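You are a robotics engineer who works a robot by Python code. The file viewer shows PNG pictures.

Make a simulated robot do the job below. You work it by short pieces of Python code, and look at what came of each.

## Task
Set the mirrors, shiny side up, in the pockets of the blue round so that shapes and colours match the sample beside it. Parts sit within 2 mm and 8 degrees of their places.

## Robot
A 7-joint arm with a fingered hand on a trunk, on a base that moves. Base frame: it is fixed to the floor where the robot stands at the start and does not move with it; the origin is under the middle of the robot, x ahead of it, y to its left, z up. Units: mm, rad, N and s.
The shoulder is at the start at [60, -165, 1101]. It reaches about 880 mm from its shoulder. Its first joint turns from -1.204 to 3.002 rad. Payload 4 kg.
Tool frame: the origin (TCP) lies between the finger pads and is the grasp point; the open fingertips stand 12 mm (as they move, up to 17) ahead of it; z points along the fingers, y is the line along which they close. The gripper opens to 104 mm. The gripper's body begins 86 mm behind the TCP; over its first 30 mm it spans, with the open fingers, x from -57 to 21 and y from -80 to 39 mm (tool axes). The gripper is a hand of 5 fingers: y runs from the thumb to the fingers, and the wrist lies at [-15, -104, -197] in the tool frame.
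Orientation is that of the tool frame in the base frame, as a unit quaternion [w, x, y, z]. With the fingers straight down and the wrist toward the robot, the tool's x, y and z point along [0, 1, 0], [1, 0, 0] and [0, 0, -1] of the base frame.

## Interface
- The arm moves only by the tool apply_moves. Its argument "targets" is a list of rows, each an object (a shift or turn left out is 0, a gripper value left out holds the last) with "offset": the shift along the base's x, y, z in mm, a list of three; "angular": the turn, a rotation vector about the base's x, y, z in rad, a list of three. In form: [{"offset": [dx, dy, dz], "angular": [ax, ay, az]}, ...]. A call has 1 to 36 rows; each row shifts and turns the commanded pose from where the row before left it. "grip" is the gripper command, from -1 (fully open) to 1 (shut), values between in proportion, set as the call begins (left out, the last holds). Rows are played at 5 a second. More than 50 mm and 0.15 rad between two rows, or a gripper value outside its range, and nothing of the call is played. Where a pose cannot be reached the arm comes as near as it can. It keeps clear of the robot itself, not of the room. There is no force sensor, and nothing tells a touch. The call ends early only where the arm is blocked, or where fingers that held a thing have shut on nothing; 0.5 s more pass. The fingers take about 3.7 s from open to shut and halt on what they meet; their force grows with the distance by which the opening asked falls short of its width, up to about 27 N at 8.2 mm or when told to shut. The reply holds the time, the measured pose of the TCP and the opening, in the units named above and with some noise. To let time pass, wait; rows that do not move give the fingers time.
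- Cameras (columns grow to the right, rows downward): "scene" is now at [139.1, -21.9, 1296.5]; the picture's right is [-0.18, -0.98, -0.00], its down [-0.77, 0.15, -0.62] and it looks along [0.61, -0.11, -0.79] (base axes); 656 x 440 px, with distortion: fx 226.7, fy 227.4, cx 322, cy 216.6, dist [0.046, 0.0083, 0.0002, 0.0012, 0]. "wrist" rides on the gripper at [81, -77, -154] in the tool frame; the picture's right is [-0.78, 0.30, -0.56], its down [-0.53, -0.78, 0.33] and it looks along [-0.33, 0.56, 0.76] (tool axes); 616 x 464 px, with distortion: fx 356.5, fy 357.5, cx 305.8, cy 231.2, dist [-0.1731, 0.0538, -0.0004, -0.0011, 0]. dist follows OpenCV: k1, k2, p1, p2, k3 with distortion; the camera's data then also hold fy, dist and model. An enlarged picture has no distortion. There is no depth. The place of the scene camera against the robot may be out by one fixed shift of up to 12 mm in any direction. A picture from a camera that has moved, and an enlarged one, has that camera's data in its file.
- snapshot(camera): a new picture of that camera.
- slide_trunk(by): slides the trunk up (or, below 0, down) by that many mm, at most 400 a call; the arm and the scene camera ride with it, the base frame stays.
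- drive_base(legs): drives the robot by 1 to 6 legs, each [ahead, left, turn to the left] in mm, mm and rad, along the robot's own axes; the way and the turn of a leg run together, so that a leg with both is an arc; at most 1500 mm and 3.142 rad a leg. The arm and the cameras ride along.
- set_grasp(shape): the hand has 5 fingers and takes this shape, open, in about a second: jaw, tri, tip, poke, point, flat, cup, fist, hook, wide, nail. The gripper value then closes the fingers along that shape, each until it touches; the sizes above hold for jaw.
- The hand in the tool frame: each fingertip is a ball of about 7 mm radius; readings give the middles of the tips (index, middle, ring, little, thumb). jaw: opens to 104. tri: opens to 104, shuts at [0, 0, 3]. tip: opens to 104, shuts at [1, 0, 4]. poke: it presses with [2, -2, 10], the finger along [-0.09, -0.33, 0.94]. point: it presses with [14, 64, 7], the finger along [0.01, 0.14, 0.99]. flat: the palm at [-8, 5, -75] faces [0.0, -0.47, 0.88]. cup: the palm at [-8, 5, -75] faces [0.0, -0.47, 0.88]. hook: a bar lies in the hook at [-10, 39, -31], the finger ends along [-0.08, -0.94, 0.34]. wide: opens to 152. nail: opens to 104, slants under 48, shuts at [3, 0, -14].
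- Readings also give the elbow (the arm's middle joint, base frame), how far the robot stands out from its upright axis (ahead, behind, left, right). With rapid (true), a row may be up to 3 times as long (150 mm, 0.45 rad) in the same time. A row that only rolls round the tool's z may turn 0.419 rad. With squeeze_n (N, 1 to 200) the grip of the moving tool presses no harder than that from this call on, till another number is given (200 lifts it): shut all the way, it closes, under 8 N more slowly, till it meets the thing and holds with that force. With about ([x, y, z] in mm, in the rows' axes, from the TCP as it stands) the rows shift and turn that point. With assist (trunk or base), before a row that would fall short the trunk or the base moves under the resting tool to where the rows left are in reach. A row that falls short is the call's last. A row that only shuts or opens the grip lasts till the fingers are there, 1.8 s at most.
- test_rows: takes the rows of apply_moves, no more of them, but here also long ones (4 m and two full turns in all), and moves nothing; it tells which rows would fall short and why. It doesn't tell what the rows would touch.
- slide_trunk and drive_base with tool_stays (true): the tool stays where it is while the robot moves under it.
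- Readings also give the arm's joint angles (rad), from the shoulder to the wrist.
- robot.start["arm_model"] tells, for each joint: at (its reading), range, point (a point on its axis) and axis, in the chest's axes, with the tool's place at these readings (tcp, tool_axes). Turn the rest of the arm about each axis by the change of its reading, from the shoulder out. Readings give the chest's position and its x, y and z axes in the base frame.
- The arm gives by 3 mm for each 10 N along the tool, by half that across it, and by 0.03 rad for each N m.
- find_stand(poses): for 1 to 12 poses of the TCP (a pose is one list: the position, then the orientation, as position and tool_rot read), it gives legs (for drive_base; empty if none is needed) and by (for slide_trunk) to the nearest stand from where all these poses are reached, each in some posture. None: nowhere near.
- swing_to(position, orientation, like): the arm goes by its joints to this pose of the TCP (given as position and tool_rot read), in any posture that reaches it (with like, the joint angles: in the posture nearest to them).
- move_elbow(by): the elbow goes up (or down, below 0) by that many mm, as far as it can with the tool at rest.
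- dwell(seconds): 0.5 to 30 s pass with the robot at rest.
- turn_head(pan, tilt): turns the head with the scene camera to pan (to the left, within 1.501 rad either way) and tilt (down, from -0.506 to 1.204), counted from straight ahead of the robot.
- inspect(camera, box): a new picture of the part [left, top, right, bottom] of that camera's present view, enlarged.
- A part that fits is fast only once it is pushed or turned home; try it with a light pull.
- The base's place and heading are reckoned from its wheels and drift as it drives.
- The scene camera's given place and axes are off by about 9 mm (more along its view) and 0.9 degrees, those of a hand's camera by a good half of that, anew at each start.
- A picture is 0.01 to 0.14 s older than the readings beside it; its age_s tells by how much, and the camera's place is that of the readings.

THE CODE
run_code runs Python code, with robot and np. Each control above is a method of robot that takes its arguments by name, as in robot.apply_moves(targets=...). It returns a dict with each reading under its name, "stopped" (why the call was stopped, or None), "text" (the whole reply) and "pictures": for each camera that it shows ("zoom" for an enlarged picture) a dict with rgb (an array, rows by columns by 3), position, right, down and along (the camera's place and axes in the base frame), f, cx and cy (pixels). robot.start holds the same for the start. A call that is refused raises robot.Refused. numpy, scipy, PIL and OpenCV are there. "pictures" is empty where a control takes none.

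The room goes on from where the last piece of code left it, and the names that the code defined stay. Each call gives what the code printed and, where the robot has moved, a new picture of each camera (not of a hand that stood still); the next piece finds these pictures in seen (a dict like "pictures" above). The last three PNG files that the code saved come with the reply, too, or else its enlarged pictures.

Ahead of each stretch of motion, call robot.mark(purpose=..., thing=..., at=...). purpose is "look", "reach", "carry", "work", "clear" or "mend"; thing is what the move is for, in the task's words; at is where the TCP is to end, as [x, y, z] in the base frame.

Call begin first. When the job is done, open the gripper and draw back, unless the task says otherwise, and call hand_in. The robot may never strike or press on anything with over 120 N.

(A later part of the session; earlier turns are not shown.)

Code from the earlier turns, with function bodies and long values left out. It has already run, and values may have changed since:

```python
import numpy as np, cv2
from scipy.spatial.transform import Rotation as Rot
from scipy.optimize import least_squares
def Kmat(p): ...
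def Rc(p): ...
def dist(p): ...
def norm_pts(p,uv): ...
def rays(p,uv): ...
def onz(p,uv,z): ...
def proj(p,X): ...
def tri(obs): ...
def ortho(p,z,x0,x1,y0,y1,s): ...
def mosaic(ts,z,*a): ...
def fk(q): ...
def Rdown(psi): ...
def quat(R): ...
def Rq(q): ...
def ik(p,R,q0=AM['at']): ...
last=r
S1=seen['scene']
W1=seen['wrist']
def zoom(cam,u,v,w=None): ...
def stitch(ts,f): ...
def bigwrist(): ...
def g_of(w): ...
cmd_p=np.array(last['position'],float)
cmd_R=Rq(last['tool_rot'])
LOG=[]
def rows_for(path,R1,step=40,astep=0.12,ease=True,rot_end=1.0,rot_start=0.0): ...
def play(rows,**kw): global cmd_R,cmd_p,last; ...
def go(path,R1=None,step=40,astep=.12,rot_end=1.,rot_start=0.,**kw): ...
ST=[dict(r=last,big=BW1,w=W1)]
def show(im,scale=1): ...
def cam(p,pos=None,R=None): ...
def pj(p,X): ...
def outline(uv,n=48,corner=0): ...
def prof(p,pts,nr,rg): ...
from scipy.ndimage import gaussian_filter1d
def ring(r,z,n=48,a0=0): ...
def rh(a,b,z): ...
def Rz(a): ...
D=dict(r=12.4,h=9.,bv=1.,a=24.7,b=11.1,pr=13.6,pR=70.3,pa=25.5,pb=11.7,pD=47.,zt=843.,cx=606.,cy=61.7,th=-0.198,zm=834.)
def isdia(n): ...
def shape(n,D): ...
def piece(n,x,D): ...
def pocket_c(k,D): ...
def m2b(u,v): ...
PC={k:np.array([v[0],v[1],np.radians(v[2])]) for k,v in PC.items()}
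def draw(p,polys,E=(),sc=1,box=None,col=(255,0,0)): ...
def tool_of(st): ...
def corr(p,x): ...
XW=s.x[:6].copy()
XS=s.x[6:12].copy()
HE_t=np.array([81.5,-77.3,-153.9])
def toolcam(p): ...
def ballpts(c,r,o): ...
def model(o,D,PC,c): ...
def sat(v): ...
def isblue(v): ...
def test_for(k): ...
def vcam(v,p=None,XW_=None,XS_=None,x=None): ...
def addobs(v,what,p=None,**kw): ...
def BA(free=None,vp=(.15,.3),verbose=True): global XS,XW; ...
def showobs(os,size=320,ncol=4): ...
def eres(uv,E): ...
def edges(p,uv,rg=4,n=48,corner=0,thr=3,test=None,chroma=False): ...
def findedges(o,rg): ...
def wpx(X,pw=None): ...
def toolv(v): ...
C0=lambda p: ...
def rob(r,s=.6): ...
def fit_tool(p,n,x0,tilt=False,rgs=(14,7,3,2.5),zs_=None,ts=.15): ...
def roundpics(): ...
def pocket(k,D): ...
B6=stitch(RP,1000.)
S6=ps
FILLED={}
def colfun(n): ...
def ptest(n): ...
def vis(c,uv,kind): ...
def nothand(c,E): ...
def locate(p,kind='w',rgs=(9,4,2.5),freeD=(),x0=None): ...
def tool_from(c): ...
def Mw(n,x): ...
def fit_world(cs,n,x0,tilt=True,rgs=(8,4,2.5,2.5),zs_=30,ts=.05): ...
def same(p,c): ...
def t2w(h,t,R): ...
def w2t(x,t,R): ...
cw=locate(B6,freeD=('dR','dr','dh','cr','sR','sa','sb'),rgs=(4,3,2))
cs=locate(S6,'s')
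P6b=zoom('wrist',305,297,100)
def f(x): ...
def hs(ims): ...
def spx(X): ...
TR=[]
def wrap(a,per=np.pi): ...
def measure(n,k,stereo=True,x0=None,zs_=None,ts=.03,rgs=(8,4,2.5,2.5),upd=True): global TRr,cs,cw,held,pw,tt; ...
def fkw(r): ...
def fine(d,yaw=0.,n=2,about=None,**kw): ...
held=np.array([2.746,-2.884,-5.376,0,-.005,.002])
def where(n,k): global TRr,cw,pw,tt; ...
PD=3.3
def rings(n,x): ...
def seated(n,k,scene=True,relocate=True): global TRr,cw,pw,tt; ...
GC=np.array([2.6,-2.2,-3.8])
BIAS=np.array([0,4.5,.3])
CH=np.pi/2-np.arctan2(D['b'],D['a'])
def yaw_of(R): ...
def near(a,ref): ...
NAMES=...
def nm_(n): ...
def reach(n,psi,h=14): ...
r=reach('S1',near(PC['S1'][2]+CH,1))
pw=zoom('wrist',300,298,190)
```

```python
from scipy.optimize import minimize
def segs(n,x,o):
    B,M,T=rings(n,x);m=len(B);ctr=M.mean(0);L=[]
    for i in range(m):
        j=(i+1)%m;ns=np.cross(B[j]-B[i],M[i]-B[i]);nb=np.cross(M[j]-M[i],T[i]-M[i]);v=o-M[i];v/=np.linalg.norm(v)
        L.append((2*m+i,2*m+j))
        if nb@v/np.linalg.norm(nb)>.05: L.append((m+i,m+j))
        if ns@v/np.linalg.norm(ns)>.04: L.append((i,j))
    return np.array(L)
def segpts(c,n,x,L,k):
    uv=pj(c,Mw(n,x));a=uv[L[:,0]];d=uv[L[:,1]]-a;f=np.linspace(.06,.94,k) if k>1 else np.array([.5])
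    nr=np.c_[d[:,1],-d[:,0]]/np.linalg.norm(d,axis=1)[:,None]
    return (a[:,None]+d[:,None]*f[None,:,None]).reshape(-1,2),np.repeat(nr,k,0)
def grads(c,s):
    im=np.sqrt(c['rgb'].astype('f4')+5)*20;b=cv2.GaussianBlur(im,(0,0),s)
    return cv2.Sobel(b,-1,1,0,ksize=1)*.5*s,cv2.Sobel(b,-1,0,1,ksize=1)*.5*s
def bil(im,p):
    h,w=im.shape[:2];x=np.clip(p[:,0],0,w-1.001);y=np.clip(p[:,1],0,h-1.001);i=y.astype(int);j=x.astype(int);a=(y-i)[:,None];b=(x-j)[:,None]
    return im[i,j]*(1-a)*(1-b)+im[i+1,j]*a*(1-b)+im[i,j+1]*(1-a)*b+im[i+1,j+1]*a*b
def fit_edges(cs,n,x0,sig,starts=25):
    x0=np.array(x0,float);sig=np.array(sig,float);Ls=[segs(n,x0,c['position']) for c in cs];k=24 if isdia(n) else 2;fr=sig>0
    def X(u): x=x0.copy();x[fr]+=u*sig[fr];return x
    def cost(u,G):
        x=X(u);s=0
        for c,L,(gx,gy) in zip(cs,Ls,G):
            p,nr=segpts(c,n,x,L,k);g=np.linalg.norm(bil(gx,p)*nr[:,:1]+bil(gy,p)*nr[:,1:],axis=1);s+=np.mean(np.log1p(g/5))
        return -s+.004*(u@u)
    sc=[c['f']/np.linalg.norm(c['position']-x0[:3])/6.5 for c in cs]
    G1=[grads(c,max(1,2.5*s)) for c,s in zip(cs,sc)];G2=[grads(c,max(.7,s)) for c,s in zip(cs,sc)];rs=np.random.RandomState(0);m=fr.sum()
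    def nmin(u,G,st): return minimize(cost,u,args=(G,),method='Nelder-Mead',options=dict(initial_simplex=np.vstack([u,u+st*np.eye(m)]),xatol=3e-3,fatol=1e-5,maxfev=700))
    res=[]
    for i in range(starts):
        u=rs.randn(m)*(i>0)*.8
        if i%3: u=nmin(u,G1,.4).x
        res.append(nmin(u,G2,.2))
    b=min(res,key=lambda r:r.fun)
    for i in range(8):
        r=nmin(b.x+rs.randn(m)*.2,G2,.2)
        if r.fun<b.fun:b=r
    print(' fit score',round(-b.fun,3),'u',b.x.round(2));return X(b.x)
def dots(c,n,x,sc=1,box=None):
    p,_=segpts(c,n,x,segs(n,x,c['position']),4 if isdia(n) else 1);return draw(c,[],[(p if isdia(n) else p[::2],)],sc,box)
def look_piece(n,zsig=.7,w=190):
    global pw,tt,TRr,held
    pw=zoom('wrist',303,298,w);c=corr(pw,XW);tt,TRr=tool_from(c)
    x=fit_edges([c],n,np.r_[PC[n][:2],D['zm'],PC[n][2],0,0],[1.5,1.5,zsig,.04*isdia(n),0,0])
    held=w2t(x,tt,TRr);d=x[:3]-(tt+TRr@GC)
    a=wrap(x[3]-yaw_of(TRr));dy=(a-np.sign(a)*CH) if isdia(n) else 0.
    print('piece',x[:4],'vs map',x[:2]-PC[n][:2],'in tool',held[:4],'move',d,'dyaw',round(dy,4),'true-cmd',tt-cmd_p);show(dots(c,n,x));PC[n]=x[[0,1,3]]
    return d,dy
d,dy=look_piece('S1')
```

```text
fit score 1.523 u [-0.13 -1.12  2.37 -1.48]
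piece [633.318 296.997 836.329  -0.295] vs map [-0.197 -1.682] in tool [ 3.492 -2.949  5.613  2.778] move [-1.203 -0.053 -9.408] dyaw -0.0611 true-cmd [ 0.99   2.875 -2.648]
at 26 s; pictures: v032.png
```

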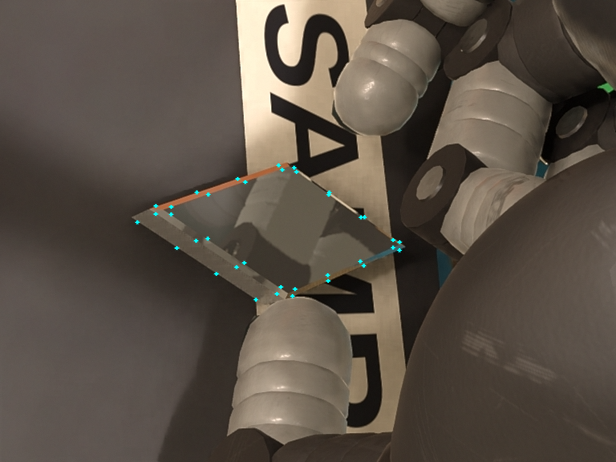

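```python
u=spx([*PC['S1'][:2],840]);ps=zoom('scene',u[0]+15,u[1]+3);c2=corr(ps,XS)
x=fit_edges([corr(pw,XW),c2],'S1',np.r_[PC['S1'][:2],835.5,PC['S1'][2],0,0],[1,1,1,.02,.01,.01],starts=12);print(x,w2t(x,tt,TRr))
x1=fit_edges([vcam('s1')],'S1',np.r_[PC['S1'][:2],D['zm'],PC['S1'][2],0,0],[1,1,0,.02,0,0],starts=12);print(x1)
for n in('S2','S3','G1','G2','G3'):
    y=fit_edges([vcam('s1')],n,np.r_[PC[n][:2],D['zm'],PC[n][2],0,0],[1,1,0,.03,0,0],starts=10);print(n,y[[0,1,3]]-PC[n]);PC[n]=y[[0,1,3]]
u=pj(c2,x[:3])[0];show(dots(c2,'S1',x,3,(u[0]-90,u[1]-80,u[0]+110,u[1]+70)))
```

```text
fit score 2.627 u [ 0.64  0.13 -0.24 -0.03  2.08 -0.96]
[633.959 297.124 835.265  -0.295   0.021  -0.01 ] [ 3.059 -2.453  6.675  2.779 -0.022  0.005]
 fit score 1.494 u [ 0.39  0.8  -0.25]
[633.707 297.8   834.67   -0.3     0.      0.   ]
 fit score 1.818 u [0.18 0.53 0.9 ]
S2 [0.183 0.525 0.027]
 fit score 1.766 u [-0.11  0.07 -0.41]
S3 [-0.106  0.066 -0.012]
 fit score 1.706 u [-0.08 -0.12  0.02]
G1 [-0.077 -0.118  0.   ]
 fit score 1.779 u [-0.11  0.14 -0.25]
G2 [-0.115  0.139 -0.007]
 fit score 1.75 u [-0.09  0.09 -0.25]
G3 [-0.09   0.087 -0.008]
at 26 s; pictures: v033.png
```

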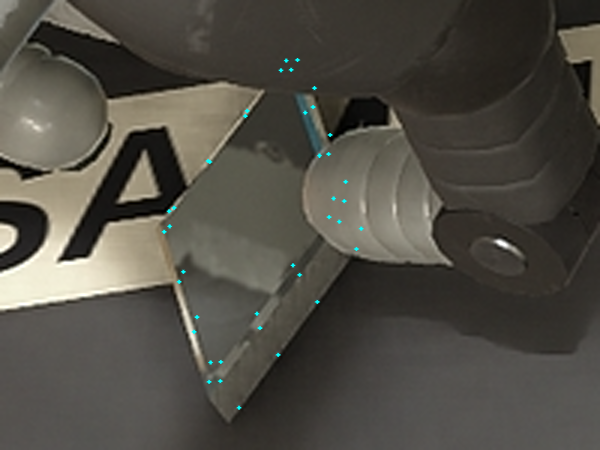

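```python
PC['S1']=x[[0,1,3]]
d=x[:3]-(tt+Rz(dy)@TRr@GC);print(d)
r=go([cmd_p+d],Rz(dy)@cmd_R,step=5)
d,dy=look_piece('S1')
if np.abs(d[:2]).max()<2.5 and abs(d[2]-1)<1.2:
    r=play([{}],grip=1,squeeze_n=5);print(r['fingertips'][0],r['fingertips'][4])
    d,dy=look_piece('S1')
```

```text
[ -0.56   -0.133 -10.472]
t 26.5 cmd [636.358 294.189 834.098] meas [635.3, 296.1, 833.8] rot err [0.003 0.001 0.002] w 31.1 stopped None
 fit score 1.383 u [-1.22  0.26  4.88  0.04]
piece [632.123 297.507 838.089  -0.294] vs map [-1.835  0.383] in tool [ 2.362 -2.899 -2.933  2.716] move [-0.281 -0.682 -0.867] dyaw 0.0006 true-cmd [-0.547  3.946  1.06 ]
at 27 s; pictures: scene, wrist, v034.png
```

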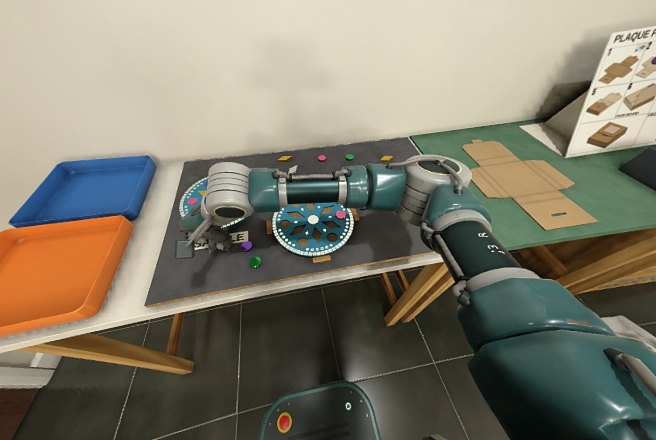

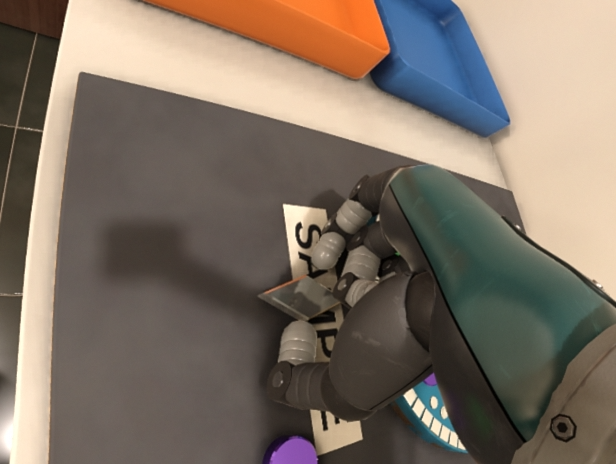

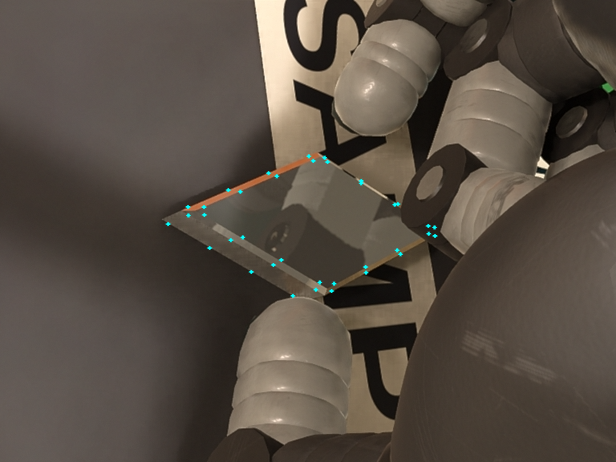

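```python
def stereo_piece(n,du=(10,0)):
    global held
    u=spx([*PC[n][:2],840]);ps=zoom('scene',u[0]+du[0],u[1]+du[1]);c2=corr(ps,XS)
    x=fit_edges([corr(pw,XW),c2],n,np.r_[PC[n][:2],836.,PC[n][2],0,0],[1.3,1.3,1.3,.02*isdia(n),.005,.005],starts=15);print(x,'in tool',w2t(x,tt,TRr))
    u=pj(c2,x[:3])[0];show(dots(c2,n,x,2,(u[0]-120,u[1]-110,u[0]+240,u[1]+90)));return x
x=stereo_piece('S1')
print(last['joint angles'],LOG[-2][2]['joint angles'],last['chest position'],LOG[-2][2]['chest position'],fkw(last)[0],fkw(LOG[-2][2])[0])
```

```text
fit score 2.238 u [ 1.67  0.33 -1.49  0.15  1.95 -0.61]
[634.3   297.936 834.06   -0.291   0.01   -0.003] in tool [ 1.006 -1.146  1.097  2.713 -0.009  0.004]
[1.332, 0.272, -1.51, 1.784, 1.038, -1.038, 0.52] [1.351, 0.276, -1.499, 1.768, 1.115, -1.025, 0.426] [146.3, 214.3, 1099.9] [146.2, 214.2, 1099.9] [637.484 298.723 832.828] [638.3   297.89  841.853]
at 27 s; pictures: v035.png
```

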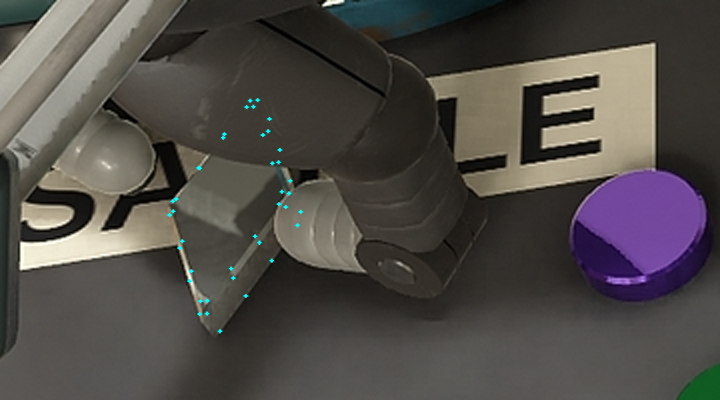

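```python
PC['S1']=np.array([633.8,297.6,-.295])
r=fine([.3,0,-2.6],n=1)
def look_piece(n,zsig=1.5,w=190,tilt=0,quiet=False):
    global pw,tt,TRr,held
    pw=zoom('wrist',303,298,w);c=corr(pw,XW);tt,TRr=tool_from(c)
    x=fit_edges([c],n,np.r_[PC[n][:2],D['zm']+1,PC[n][2],0,0],[1.5,1.5,zsig,.03*isdia(n),tilt,tilt])
    held=w2t(x,tt,TRr);d=x[:3]-(tt+TRr@GC)
    a=wrap(x[3]-yaw_of(TRr));dy=(a-np.sign(a)*CH) if isdia(n) else 0.
    print('piece',x[:4],'vs map',x[:2]-PC[n][:2],'in tool',held,'move',d,'dyaw',round(dy,4),'true-cmd',tt-cmd_p)
    if not quiet: show(dots(c,n,x,1,(100,60,500,400)))
    return d,dy
d,dy=look_piece('S1',quiet=True)
r=play([{}],grip=1,squeeze_n=5);print(r['fingertips'][0],r['fingertips'][4])
d,dy=look_piece('S1')
```

```text
t 27.1 cmd [636.658 294.189 831.498] meas [636.5, 297.6, 830.4] rot err [0.003 0.001 0.002] w 31.1 stopped None
 fit score 1.489 u [-0.12 -0.53  1.33  0.01]
piece [633.624 296.802 837.659  -0.295] vs map [-0.176 -0.798] in tool [ 2.494 -3.669 -6.243  2.718  0.     0.   ] move [-0.885 -1.179  2.442] dyaw -0.0007 true-cmd [ 1.253  3.74  -0.084]
t 28.6 cmd [636.658 294.189 831.498] meas [636.4, 297.5, 830.8] rot err [0.003 0.001 0.002] w 15.8 stopped None
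[2.6, 14.2, -13.7] [2.5, -16.6, -15.0]
 fit score 1.23 u [-0.2  -0.71  1.2  -0.06]
piece [633.496 296.528 837.472  -0.297] vs map [-0.304 -1.072] in tool [ 2.456 -3.732 -5.665  2.72   0.     0.   ] move [-0.899 -1.251  1.865] dyaw -0.0027 true-cmd [1.138 3.539 0.306]
at 29 s; pictures: scene, wrist, v036.png
```

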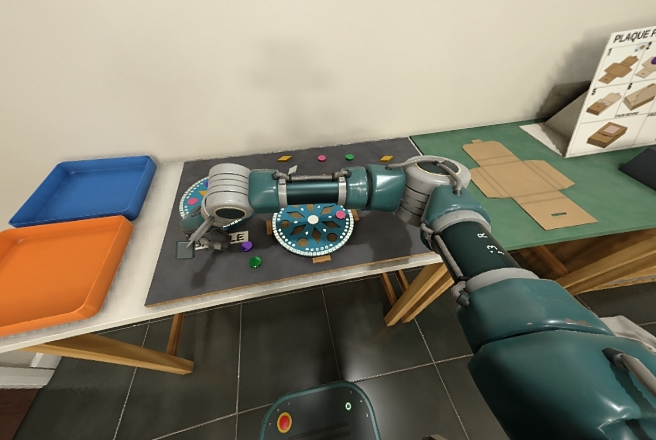

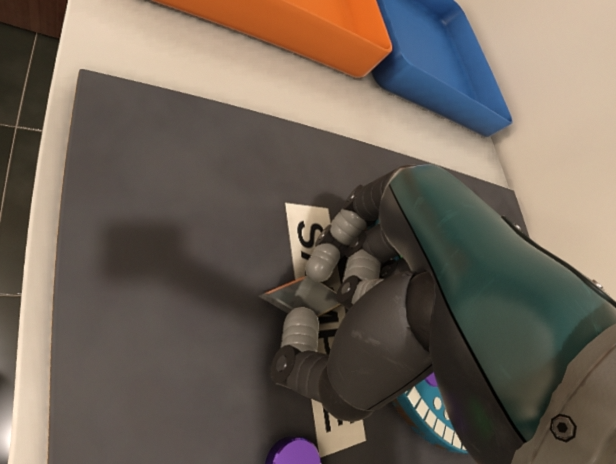

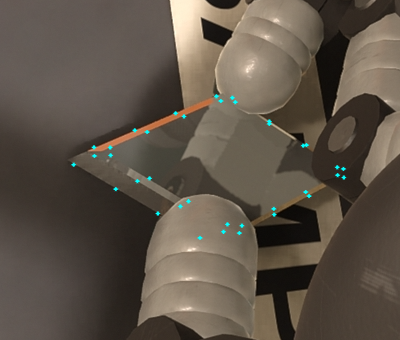

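```python
def mono2true(h,k=.0075):
    h=h.copy();h[:3]+=k*(h[:3]-HE_t);return h
def carry(n,k,psi,h=7):
    global cmd_p
    pc,pa=pocket_c(k,D);R1=Rdown(psi)
    if isdia(n): R1=Rz(-wrap(t2w(held,np.zeros(3),R1)[3]-pa))@R1
    g=pc-R1@held[:3];print('yaw',np.degrees(yaw_of(R1)))
    robot.mark(purpose="carry",thing=nm_(n),at=[*map(float,g.round(1))])
    e=g-BIAS+[0,0,h];zt=874;p0=cmd_p.copy();cmd_p=p0+[0,0,16]
    rows=[dict(offset=[0,0,8])]*2+rows_for([np.r_[p0[:2],zt],np.r_[e[:2],zt],e+[0,0,4]],R1,38,.12,True,.85,.03)+[dict(offset=[0,0,-3]),dict(offset=[0,0,-1])]
    cmd_p=p0;r=play(rows);print(r['fingertips'][0],r['fingertips'][4]);return r
def measure(n,k,stereo=True,sig=None,upd=True):
    global held,cw,cs,pw,tt,TRr
    pw=zoom('wrist',308,298,170);cw=locate(stitch(roundpics()+[pw],1000.));tt,TRr=tool_from(cw);cams=[same(pw,cw)]
    pc,pa=pocket_c(k,D)
    if stereo:
        u=spx(.6*pc+.4*np.array([D['cx'],D['cy'],D['zt']]));cs=locate(zoom('scene',*u),'s',rgs=(5,2.5));cams.append(cs)
    x=fit_edges(cams,n,t2w(held,tt,TRr),sig or [.7,.7,.7 if stereo else 0,.02*isdia(n),.01*stereo,.01*stereo],starts=15)
    if upd: held=w2t(x,tt,TRr)
    rel=np.r_[x[:3]-pc,wrap(x[3]-pa) if isdia(n) else 0]
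    e=np.r_[tt-cmd_p,1000*Rot.from_matrix(TRr@cmd_R.T).as_rotvec()];TR.append((len(LOG)-1,tt,TRr))
    print('REL',rel,'tilt',x[4:6],'in tool',w2t(x,tt,TRr),'true-cmd',e.round(2))
    ims=[dots(cams[0],n,x,1,(60,30,520,420))]
    if stereo:
        u=pj(cs,x[:3])[0];ims.append(dots(cs,n,x,2.5,(u[0]-78,u[1]-88,u[0]+78,u[1]+68)))
    show(hs(ims));return rel
held=mono2true(held)
r=carry('S1',0,1.0)
rel=measure('S1',0)
```

```text
yaw 55.165299241864545
t 31.6 cmd [663.143  49.318 846.205] meas [663.5, 52.1, 845.8] rot err [ 0.006 -0.002  0.001] w 15.2 stopped None
[2.6, 14.2, -13.7] [2.5, -16.6, -15.0]
 locate w [-0.82 -1.13  0.1   0.22 -0.68  0.31] 395 0.19
 locate s [-0.02 -0.56  0.04 -0.86 -0.15 -0.12] 752 0.14
 fit score 2.465 u [-0.81 -0.15  1.37  0.61 -2.23 -4.42]
REL [-0.587 -0.77   7.269  0.013] tilt [-0.022 -0.044] in tool [ 2.273 -3.589 -5.511  2.708 -0.007 -0.049] true-cmd [-0.02  3.85 -0.39  2.52  0.68  1.18]
at 32 s; pictures: scene, wrist, v037.png
```

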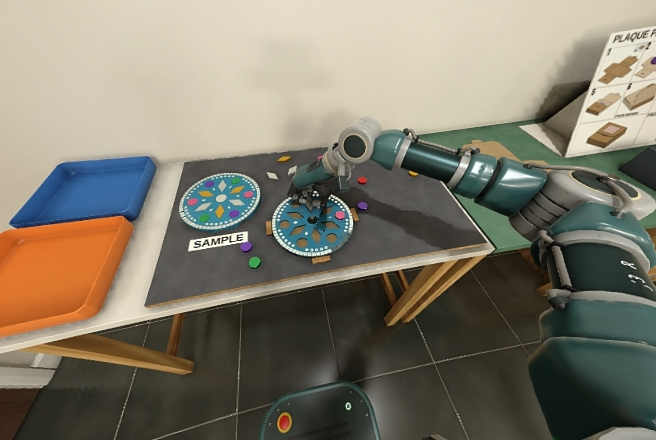

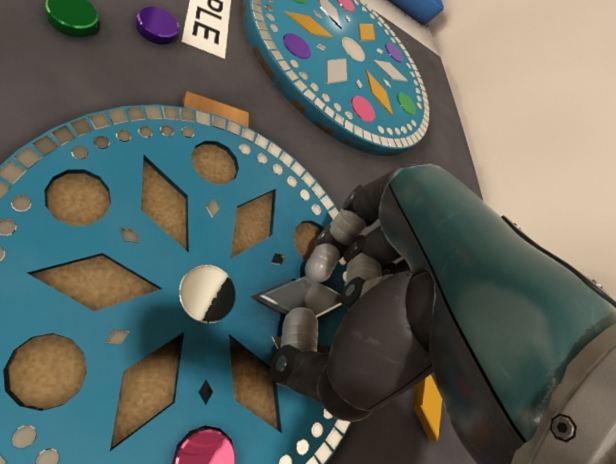

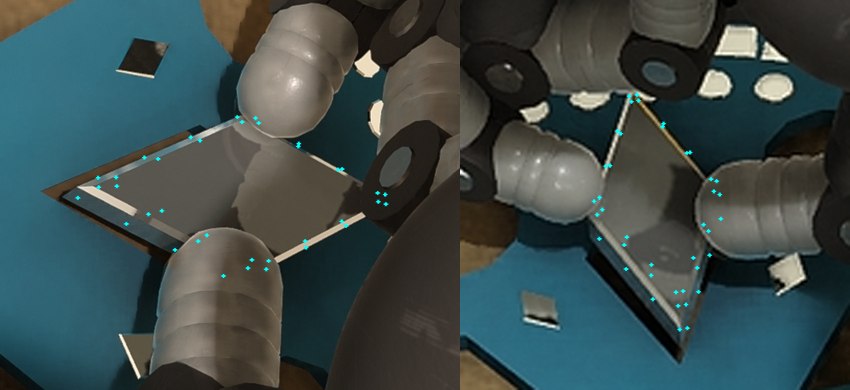

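```python
def roundpics():
    return [zoom('wrist',u,v,240) for u,v in [(130,130),(310,130),(130,290),(170,380)]]
cw=locate(stitch(roundpics()+[pw],1000.));tt,TRr=tool_from(cw);cams=[same(pw,cw),cs]
x=fit_edges(cams,'S1',t2w(np.array([4,-3.2,-4.6,2.72,0,0]),tt,TRr),[2.5,2.5,2,.05,.08,.08],starts=60)
print(x[:3]-pocket_c(0,D)[0],wrap(x[3]-D['th']),x[4:],w2t(x,tt,TRr))
u=pj(cs,x[:3])[0]
show(hs([dots(cams[0],'S1',x,2,(80,90,480,340)),dots(cs,'S1',x,3.5,(u[0]-68,u[1]-80,u[0]+68,u[1]+63))]))
```

```text
locate w [-0.84 -1.2   0.11 -0.2  -0.61  0.16] 544 0.2
 fit score 3.152 u [ 0.93 -0.52 -0.88 -0.16 -0.62 -2.37]
[ 0.554 -0.768  4.589] -0.0073389864508282 [-0.05 -0.19] [ 1.334 -2.941 -2.838  2.728 -0.067 -0.184]
at 32 s; pictures: v038.png
```

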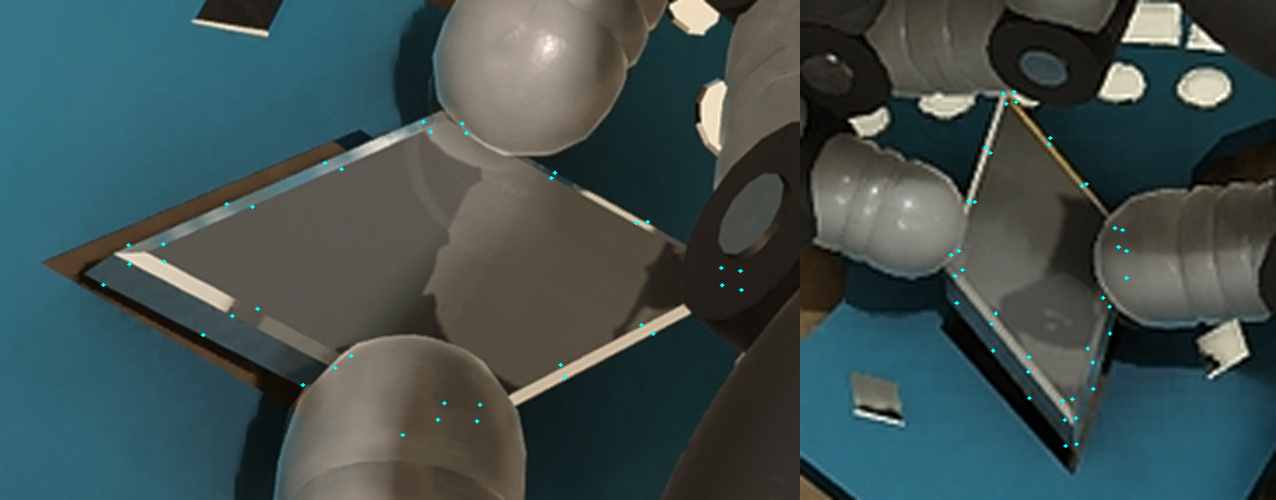

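```python
held=w2t(x,tt,TRr)
r=fine([-.7,.9,-3.2])
rel=measure('S1',0,sig=[.7,.7,.7,.02,.03,.04])
```

```text
t 32.3 cmd [662.443  50.218 843.005] meas [664.6, 50.9, 841.8] rot err [ 0.004 -0.001  0.001] w 15.2 stopped None
 locate w [-0.29 -0.63  0.14  0.09 -0.98 -0.29] 525 0.2
 locate s [-0.01 -0.5   0.05 -0.7  -0.11 -0.15] 725 0.15
 fit score 3.103 u [ 0.1  -0.   -0.26  0.09  0.05  0.2 ]
REL [ 0.006  0.16   0.64  -0.006] tilt [-0.048 -0.182] in tool [ 1.272 -2.902 -2.655  2.726 -0.064 -0.177] true-cmd [ 0.06  3.88 -0.96  2.14  1.21  0.73]
at 32 s; pictures: scene, wrist, v039.png
```

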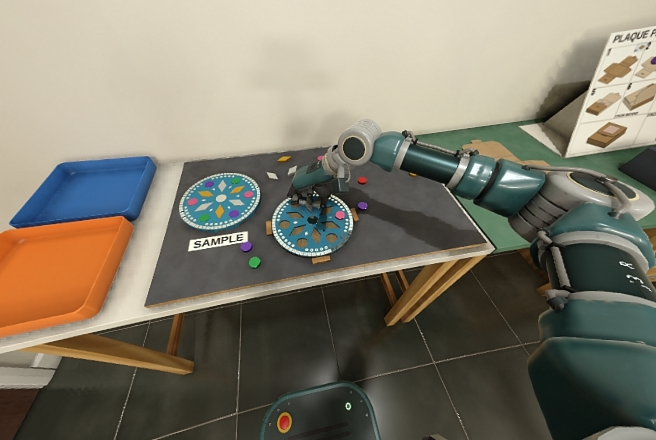

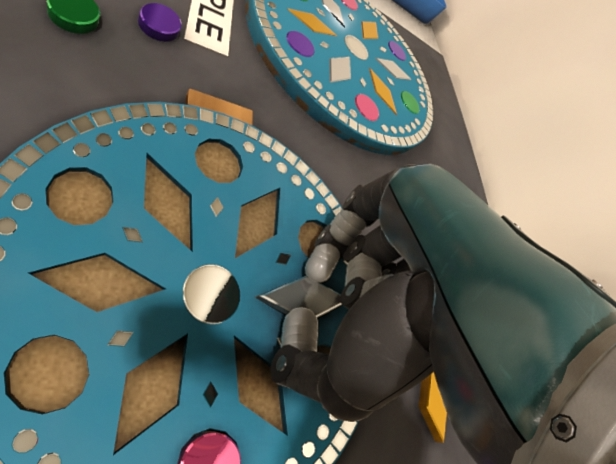

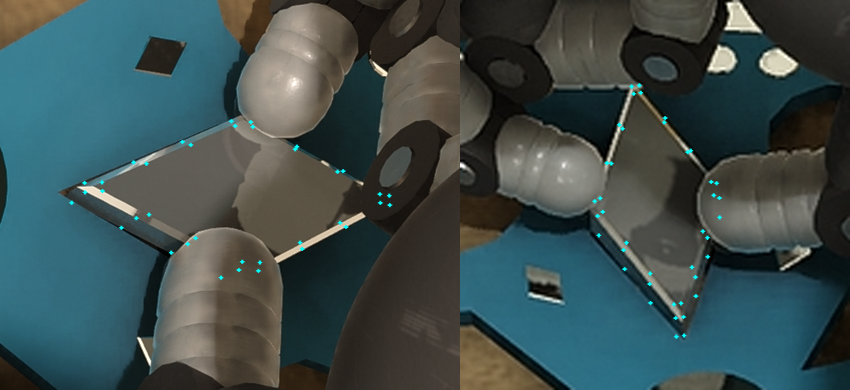

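```python
r=fine([0,0,-3.0])
held[4:]*=.4
rel=measure('S1',0,sig=[.7,.7,.7,.02,.03,.06])
```

```text
t 33.1 cmd [662.443  50.218 840.005] meas [662.7, 52.5, 839.4] rot err [ 0.006 -0.002 -0.001] w 15.3 stopped None
 locate w [-0.16 -1.45  0.46 -0.78 -1.46 -1.13] 517 0.19
 locate s [-0.1  -0.45  0.01 -0.7  -0.03 -0.11] 724 0.14
 fit score 2.757 u [0.02 0.13 0.11 0.12 2.2  0.03]
REL [-0.19   0.521 -2.505 -0.004] tilt [ 0.047 -0.071] in tool [ 1.313 -2.817 -2.731  2.724 -0.079 -0.031] true-cmd [-0.15  4.15 -1.18  2.76  0.7   0.21]
at 33 s; pictures: scene, wrist, v040.png
```

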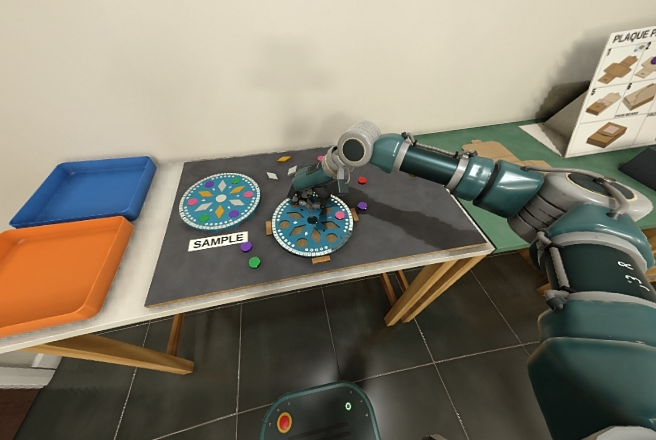

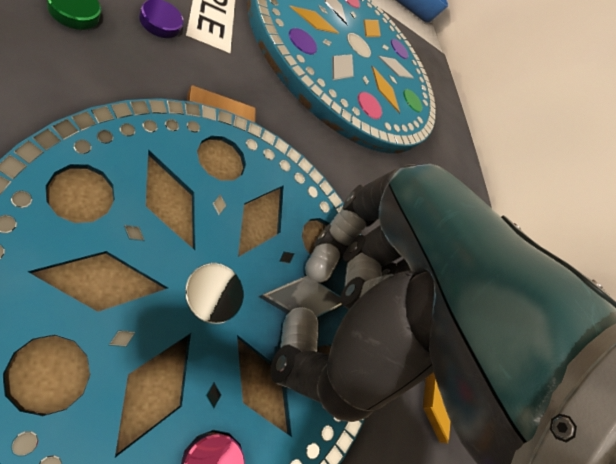

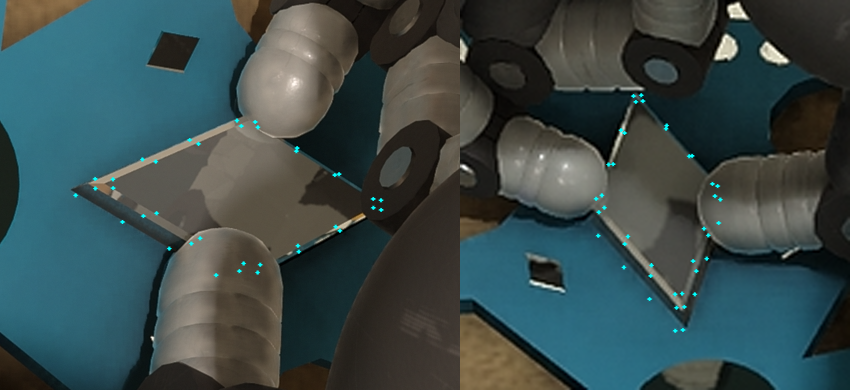

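```python
_segs=segs;TOPONLY=[False]
def segs(n,x,o):
    L=_segs(n,x,o);m=4 if isdia(n) else 48
    return L[L[:,0]>=m] if TOPONLY[0] else L
def release(n,k,w,scene=True):
    global cw,tt,TRr,pw
    robot.mark(purpose="clear",thing=nm_(n),at=[*map(float,(cmd_p+BIAS).round(1))])
    play([{}],grip=g_of(w));return check(n,k,scene)
def check(n,k,scene=True):
    global cw,tt,TRr,pw
    FILLED[k]=n;pc,pa=pocket_c(k,D)
    pw=zoom('wrist',308,298,150);cw=locate(stitch(roundpics()+[pw],1000.));tt,TRr=tool_from(cw);cams=[same(pw,cw)]
    if scene:
        u=spx(.6*pc+.4*np.array([D['cx'],D['cy'],D['zt']]));cams.append(locate(zoom('scene',*u),'s',rgs=(5,2.5)))
    TOPONLY[0]=True
    try: x=fit_edges(cams,n,np.r_[pc-[0,0,PD],pa,0,0],[.6,.6,.5 if scene else .3,.02*isdia(n),.02,.02],starts=18)
    finally: TOPONLY[0]=False
    print('SEAT',x[:3]-pc,'yaw',wrap(x[3]-pa),'tilt',x[4:],'true-cmd',tt-cmd_p)
    ims=[dots(cams[0],n,x,1,(60,30,540,420))]
    if scene:
        u=pj(cams[1],x[:3])[0];ims.append(draw(cams[1],[],[],2.5,(u[0]-78,u[1]-88,u[0]+78,u[1]+68)))
    show(hs(ims));return x
x=release('S1',0,30)
```

```text
t 34.6 cmd [662.443  50.218 840.005] meas [662.6, 53.0, 839.3] rot err [ 0.004 -0.001  0.002] w 29.1 stopped None
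 locate w [-0.19 -1.44  0.44 -0.85 -1.42 -1.14] 501 0.2
 locate s [-0.07 -0.42  0.05 -0.62 -0.    0.03] 702 0.15
 fit score 3.14 u [-0.25  0.96  0.33 -0.41  0.39 -1.71]
SEAT [-0.152  0.574 -3.134] yaw -0.008275234819228539 tilt [ 0.008 -0.034] true-cmd [-0.243  4.641 -1.248]
at 35 s; pictures: scene, wrist, v041.png
```

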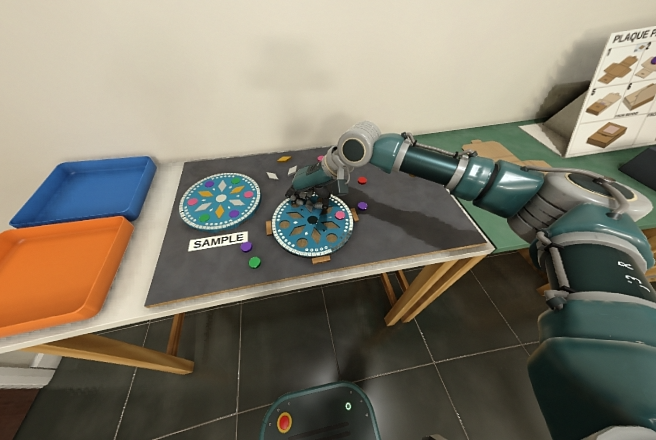

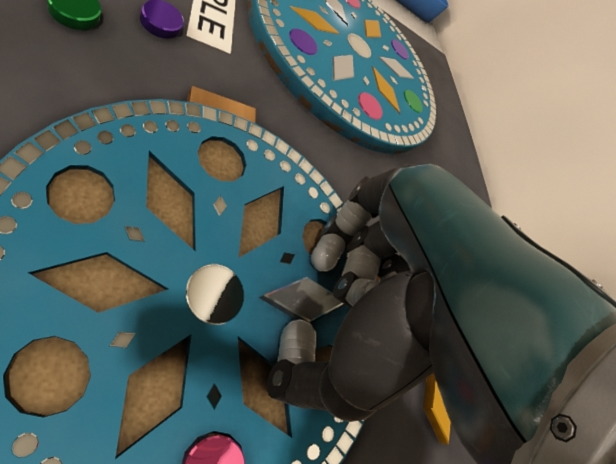

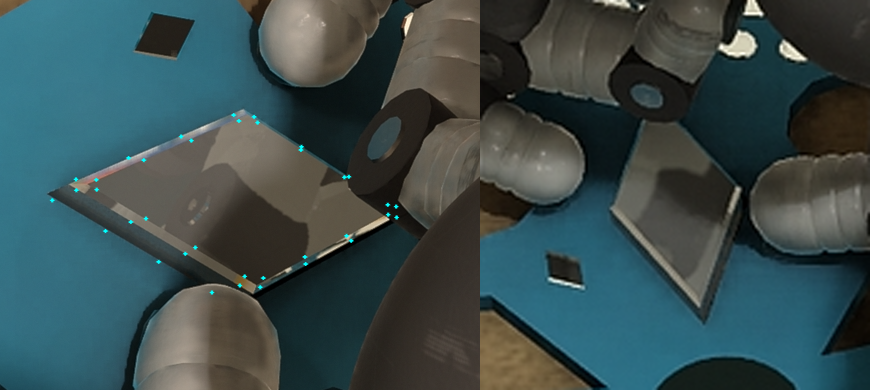

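```python
U=np.array([np.cos(D['th']),np.sin(D['th']),0]);V=np.array([-U[1],U[0],0])
print('G1 u',U[:2]@PC['G1'][:2],'pk1 u',U[:2]@PC['pk1'][:2],'g2',U[:2]@PC['g2'][:2])
c=vcam('s1');print('mat far corners u',onz(c,[(146,183),(1454,33)],D['zm'])@U,'table edge',onz(c,[(1467,25),(30,188)],D['zm']-8)@U)
def wallimg(c,u,v0,v1,z0,z1,s=.5):
    vv,zz=np.meshgrid(np.arange(v1,v0,-1/s),np.arange(z1,z0,-1/s));P=u*U+vv[...,None]*V+zz[...,None]*[0,0,1.]
    q=proj(c,P.reshape(-1,3)).reshape(*vv.shape,2).astype('f4');im=cv2.remap(c['rgb'].astype('f4'),q[...,0],q[...,1],cv2.INTER_LINEAR)
    m=cv2.erode((im.min(-1)>125).astype('u1'),np.ones((15,15),'u1')).astype('f4');g=np.log(im.mean(-1)+1)
    B=lambda s:cv2.GaussianBlur(g*m,(0,0),s)/(cv2.GaussianBlur(m,(0,0),s)+1e-6)
    return (B(2)-B(10))*m,cv2.erode(m,np.ones((17,17),'u1'))
cs_=[corr(W1,XW),corr(ST[1]['w'],XW),corr(ST[2]['w'],XW),corr(S1,XS),corr(ST[1]['s'],XS),corr(ST[2]['s'],XS)]
us=np.arange(880,1080,10);out=[]
for u in us:
    I=[wallimg(c,u,-650,150,830,1100) for c in cs_];row=[]
    for i,j in[(0,3),(1,4),(2,5),(0,1),(0,2)]:
        m=(I[i][1]*I[j][1])>0;row.append(np.corrcoef(I[i][0][m],I[j][0][m])[0,1])
    print(u,np.round(row,2))
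I=[wallimg(c,930,-650,150,830,1100)[0] for c in cs_]
show(np.clip(128+np.hstack([np.vstack(I[:3]),np.vstack(I[3:])])*6000,0,255))
```

```text
G1 u 851.4411678339691 pk1 u 831.2638758442394 g2 820.0521013218901
mat far corners u [893.793 893.001] table edge [910.816 912.47 ]
880 [ 0.44  0.24  0.06 -0.53 -0.25]
890 [ 0.5   0.32  0.1  -0.31 -0.39]
900 [ 0.82  0.46  0.25 -0.37 -0.49]
910 [ 0.89  0.87  0.86 -0.17  0.92]
920 [ 0.95  0.83  0.85 -0.2   0.82]
930 [ 0.92  0.78  0.78 -0.23  0.58]
940 [ 0.85  0.71  0.65 -0.04  0.08]
950 [ 0.77  0.58  0.51 -0.   -0.08]
960 [ 0.69  0.43  0.39  0.08 -0.09]
970 [ 0.6   0.33  0.33 -0.12 -0.07]
980 [ 0.52  0.28  0.28 -0.25 -0.08]
990 [ 0.44  0.25  0.27 -0.23 -0.06]
1000 [ 0.37  0.24  0.3  -0.13  0.04]
1010 [ 0.34  0.23  0.33 -0.1   0.11]
1020 [ 0.3   0.21  0.36 -0.    0.18]
1030 [0.27 0.19 0.39 0.09 0.22]
1040 [0.23 0.19 0.42 0.17 0.24]
1050 [0.19 0.21 0.43 0.25 0.3 ]
1060 [0.15 0.23 0.45 0.37 0.33]
1070 [0.11 0.24 0.46 0.37 0.33]
at 35 s; pictures: v042.png
```

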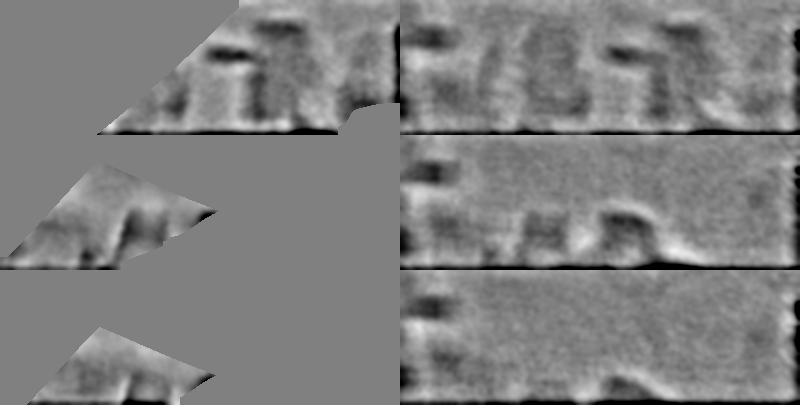

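```python
pc,pa=pocket_c(0,D)
c=same(zoom('wrist',305,297,100),cw);u=spx(.6*pc+.4*np.array([D['cx'],D['cy'],D['zt']]));c2=locate(zoom('scene',*u),'s',rgs=(5,2.5))
TOPONLY[0]=True
xa=fit_edges([c,c2],'S1',np.r_[pc-[0,0,PD],pa,0,0],[.6,.6,.6,.02,.03,.03],starts=30);print(xa[:3]-pc,xa[3:])
xb=fit_edges([c,c2],'S1',np.r_[pc-[0,0,PD],pa,0,0],[.6,.6,.6,.02,0,0],starts=30);print(xb[:3]-pc,xb[3:])
TOPONLY[0]=False
c['rgb']=np.clip(c['rgb']*1.5,0,255).astype('u1')
show(np.vstack([dots(c,'S1',y,2,(20,95,600,365)) for y in(xa,xb)]))
```

```text
locate s [-0.07 -0.41  0.06 -0.61  0.    0.03] 703 0.16
 fit score 3.181 u [-0.21  0.96  0.29 -0.37  0.25 -1.22]
[-0.126  0.574 -3.126] [-0.194  0.007 -0.037]
 fit score 3.015 u [-0.59  0.82  0.16 -0.37]
[-0.353  0.49  -3.205] [-0.194  0.     0.   ]
at 35 s; pictures: v043.png
```

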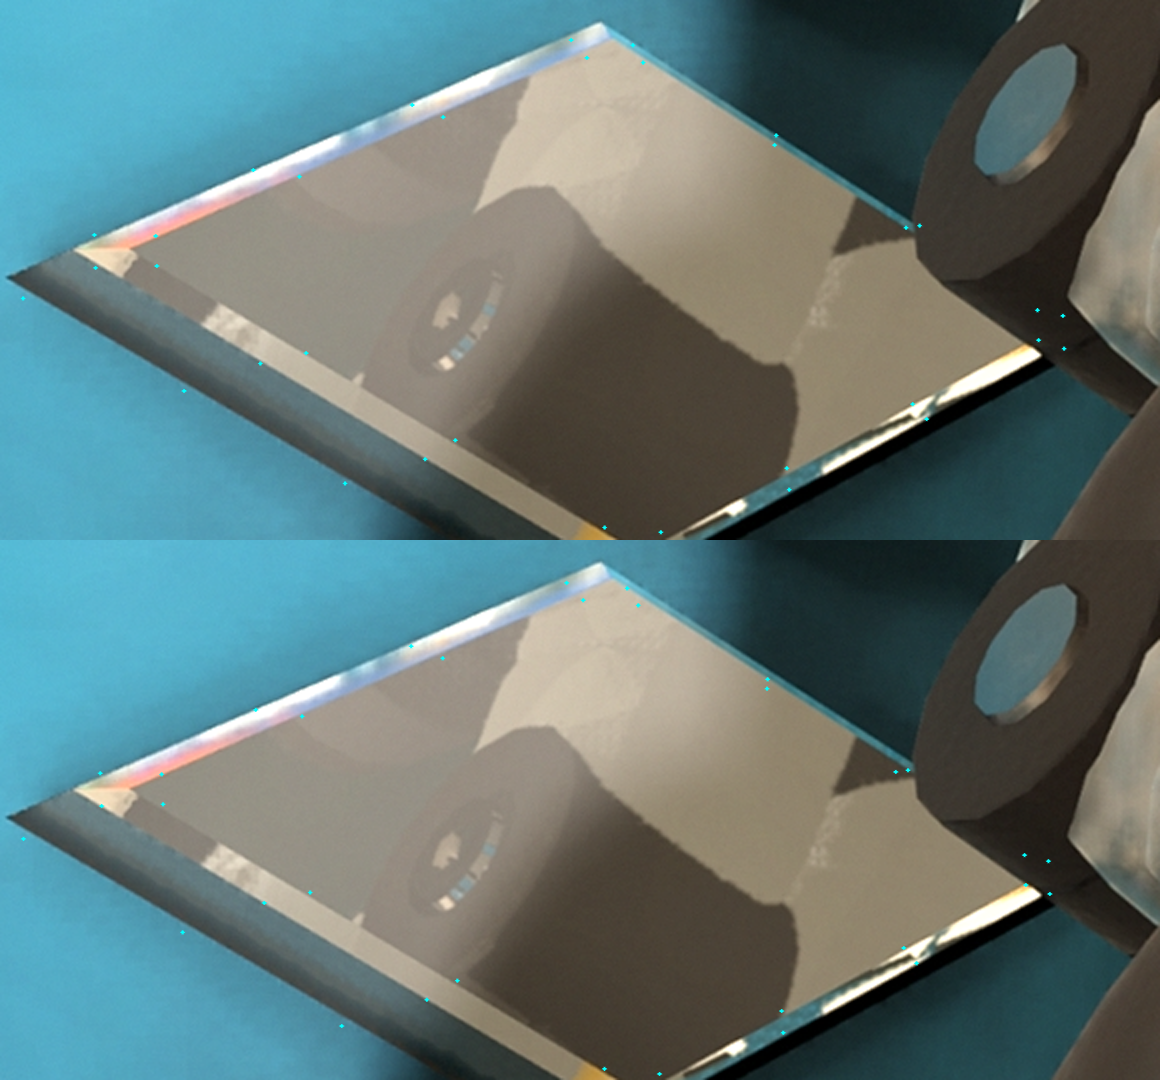

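```python
D.update(ta=23.2,tb=10.2,dbv=.9,dH=7.52)
def shape(n,D):
    h,bv=D['h'],D['bv']
    if isdia(n): return np.vstack([rh(D['a'],D['b'],0),rh(D['a'],D['b'],h-D['dbv']),rh(D['ta'],D['tb'],h)])
    return np.vstack([ring(D['r'],0),ring(D['r'],h-bv),ring(D['r']-bv,h)])
def refine(cs,n,x0,sig,freeD=(),rgs=(3,2,1.5),k=30):
    "local edge refinement along every visible model edge"
    x0=np.array(x0,float);sig=np.maximum(sig,1e-4);x=np.r_[x0,[D[q] for q in freeD]];k=k if isdia(n) else 2;d0=x[6:].copy()
    for rg in rgs:
        Es=[]
        for c in cs:
            L=segs(n,x,c['position']);p,nr=segpts(c,n,x,L,k);sc=c['f']/np.linalg.norm(c['position']-x[:3]);R_=max(1,rg*sc/9)
            t,v,ok=prof(c,p,nr,R_);g=np.linalg.norm(gaussian_filter1d(v,2,axis=1,order=1),axis=-1)*4;g[:,:11]=0;g[:,-11:]=0
            j=np.clip(g.argmax(1),1,len(t)-2);I=np.arange(len(j));ok&=(g[I,j]>5)&(j>11)&(j<len(t)-12)
            a,b,cc=g[I,j-1],g[I,j],g[I,j+1];dj=np.clip(.5*(a-cc)/(a-2*b+cc-1e-9),-.5,.5)
            Es.append((L,p+nr*(t[j]+.25*dj)[:,None],ok))
        def f(x,raw=False):
            D.update(zip(freeD,x[6:]));r=[]
            for c,(L,q,ok) in zip(cs,Es):
                p,nr=segpts(c,n,x,L,k);r.append(((q-p)*nr).sum(1)[ok])
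            return r if raw else np.r_[rob(np.concatenate(r),.5),(x[:6]-x0)/sig*.5,(x[6:]-d0)/.3]
        x=least_squares(f,x,x_scale='jac').x
    print(' refine',[(len(r),round(float(np.median(abs(r))),2)) for r in f(x,True)],dict(zip(freeD,x[6:].round(2))));return x[:6]
TOPONLY[0]=True
xc=refine([c,c2],'S1',xb,[1,1,1,.03,.05,.05],('a','b','ta','tb','dbv'),rgs=(6,5,4,3,2));print(xc[:3]-pc,xc[3:])
TOPONLY[0]=False
show(dots(c,'S1',xc,1.5,(20,95,600,385)))
```

```text
refine [(177, 0.09), (197, 0.14)] {'a': np.float64(25.0), 'b': np.float64(11.56), 'ta': np.float64(23.03), 'tb': np.float64(10.64), 'dbv': np.float64(0.82)}
[ 0.066  0.574 -3.53 ] [-0.186 -0.003 -0.004]
at 35 s; pictures: v044.png
```

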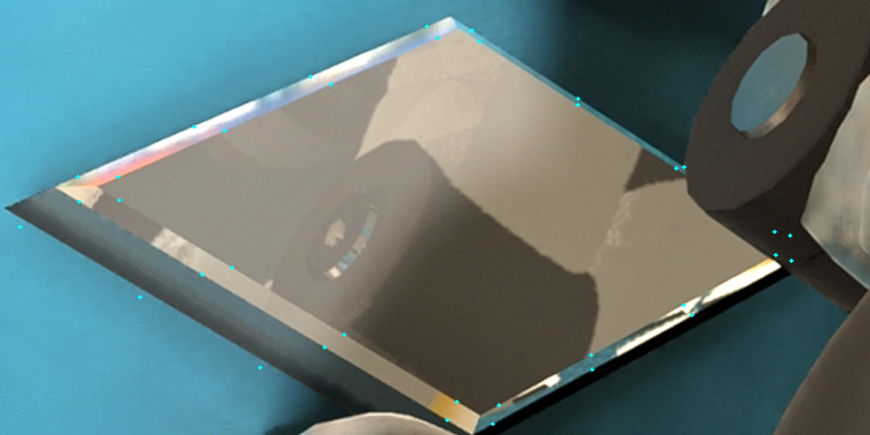

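```python
PD=3.5;CH=np.pi/2-np.arctan2(D['b'],D['a'])
F_=FILLED.copy();FILLED.clear();c6=locate(B6);s6=locate(S6,'s');FILLED.update(F_)
D.update(tr=11.5)
def shape(n,D):
    h,bv=D['h'],D['bv']
    if isdia(n): return np.vstack([rh(D['a'],D['b'],0),rh(D['a'],D['b'],h-D['dbv']),rh(D['ta'],D['tb'],h)])
    return np.vstack([ring(D['r'],0),ring(D['r'],h-bv),ring(D['tr'],h)])
xx=refine([same(P6b,c6),s6],'pk',[602.75,-3.92,852.33,0,0,0],[1,1,1,0,.02,.02],('r','tr','bv','h'),rgs=(3,3,2));print(xx)
print('mono',refine([same(P6b,c6)],'pk',xx,[3,3,3,0,0,0]))
GC=np.array([2.4,-2.6,-6.3]);BIAS=np.array([0,4.,-.6])
def reach(n,psi,h=15,short=(0,0,0),w=None):
    global cmd_p
    R1=Rdown(psi);g=np.r_[PC[n][:2],D['zm']]-R1@GC;print('yaw',np.degrees(psi))
    robot.mark(purpose="reach",thing=nm_(n),at=[*map(float,g.round(1))])
    e=g-BIAS+[0,0,h]+np.array(short);zt=872;p0=cmd_p.copy();cmd_p=p0+[0,0,7]
    rows=[dict(offset=[0,0,7])]+rows_for([np.r_[p0[:2],zt],np.r_[e[:2],zt],e+[0,0,4]],R1,38,.12,True,.88,.05)+[dict(offset=[0,0,-3]),dict(offset=[0,0,-1])]
    cmd_p=p0;return play(rows,**({} if w is None else dict(grip=g_of(w))))
def look_piece(n,zsig=1.5,w=180,tilt=0,quiet=False,u=303,v=298):
    global pw,tt,TRr,held
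    pw=zoom('wrist',u,v,w);c=corr(pw,XW);tt,TRr=tool_from(c)
    x=fit_edges([c],n,np.r_[PC[n][:2],D['zm'],PC[n][2],0,0],[1.5,1.5,zsig,.03*isdia(n),tilt,tilt],starts=18)
    x=refine([c],n,x,[2,2,2,.03*isdia(n),tilt,tilt])
    held=w2t(x,tt,TRr);a=wrap(x[3]-yaw_of(TRr));dy=(a-np.sign(a)*CH) if isdia(n) else 0.;d=x[:3]-(tt+TRr@GC)
    print('piece',x[:4],'vs map',x[:2]-PC[n][:2],'in tool',held,'move',d,'dyaw',round(dy,4),'true-cmd',tt-cmd_p)
    if not quiet: show(dots(c,n,x,1,(100,60,500,400)))
    return d,dy
r=reach('G1',near(PC['G1'][2]-CH,.5),h=18,short=-12*U)
d,dy=look_piece('G1',quiet=True)
u=spx([*PC['G1'][:2],880]);show(hs([pw['rgb'],zoom('scene',*u,80)['rgb']]))
```

```text
locate w [0.01 0.79 0.24 0.99 0.37 1.38] 659 0.17
 locate s [-0.08 -0.29 -0.01 -0.45  0.01 -0.18] 672 0.12
 refine [(152, 0.25), (182, 0.17)] {'r': np.float64(12.5), 'tr': np.float64(11.68), 'bv': np.float64(0.9), 'h': np.float64(7.38)}
[602.97   -3.942 852.235   0.      0.006  -0.004]
 refine [(149, 0.23)] {}
mono [602.983  -3.937 852.22    0.      0.006  -0.004]
yaw 28.483744785766852
t 37.1 cmd [868.865  54.938 846.97 ] meas [868.6, 57.8, 846.1] rot err [0.005 0.001 0.008] w 28.7 stopped None
 fit score 2.144 u [-0.23 -0.04  0.41  0.12]
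 refine [(269, 0.19)] {}
piece [876.816  57.584 835.391  -1.504] vs map [-0.412 -0.004] in tool [-4.46   6.133 10.46  -2.705 -0.    -0.   ] move [ 10.946  -1.721 -16.777] dyaw -0.0038 true-cmd [ 0.435  3.547 -1.108]
at 37 s; pictures: scene, wrist, v045.png
```

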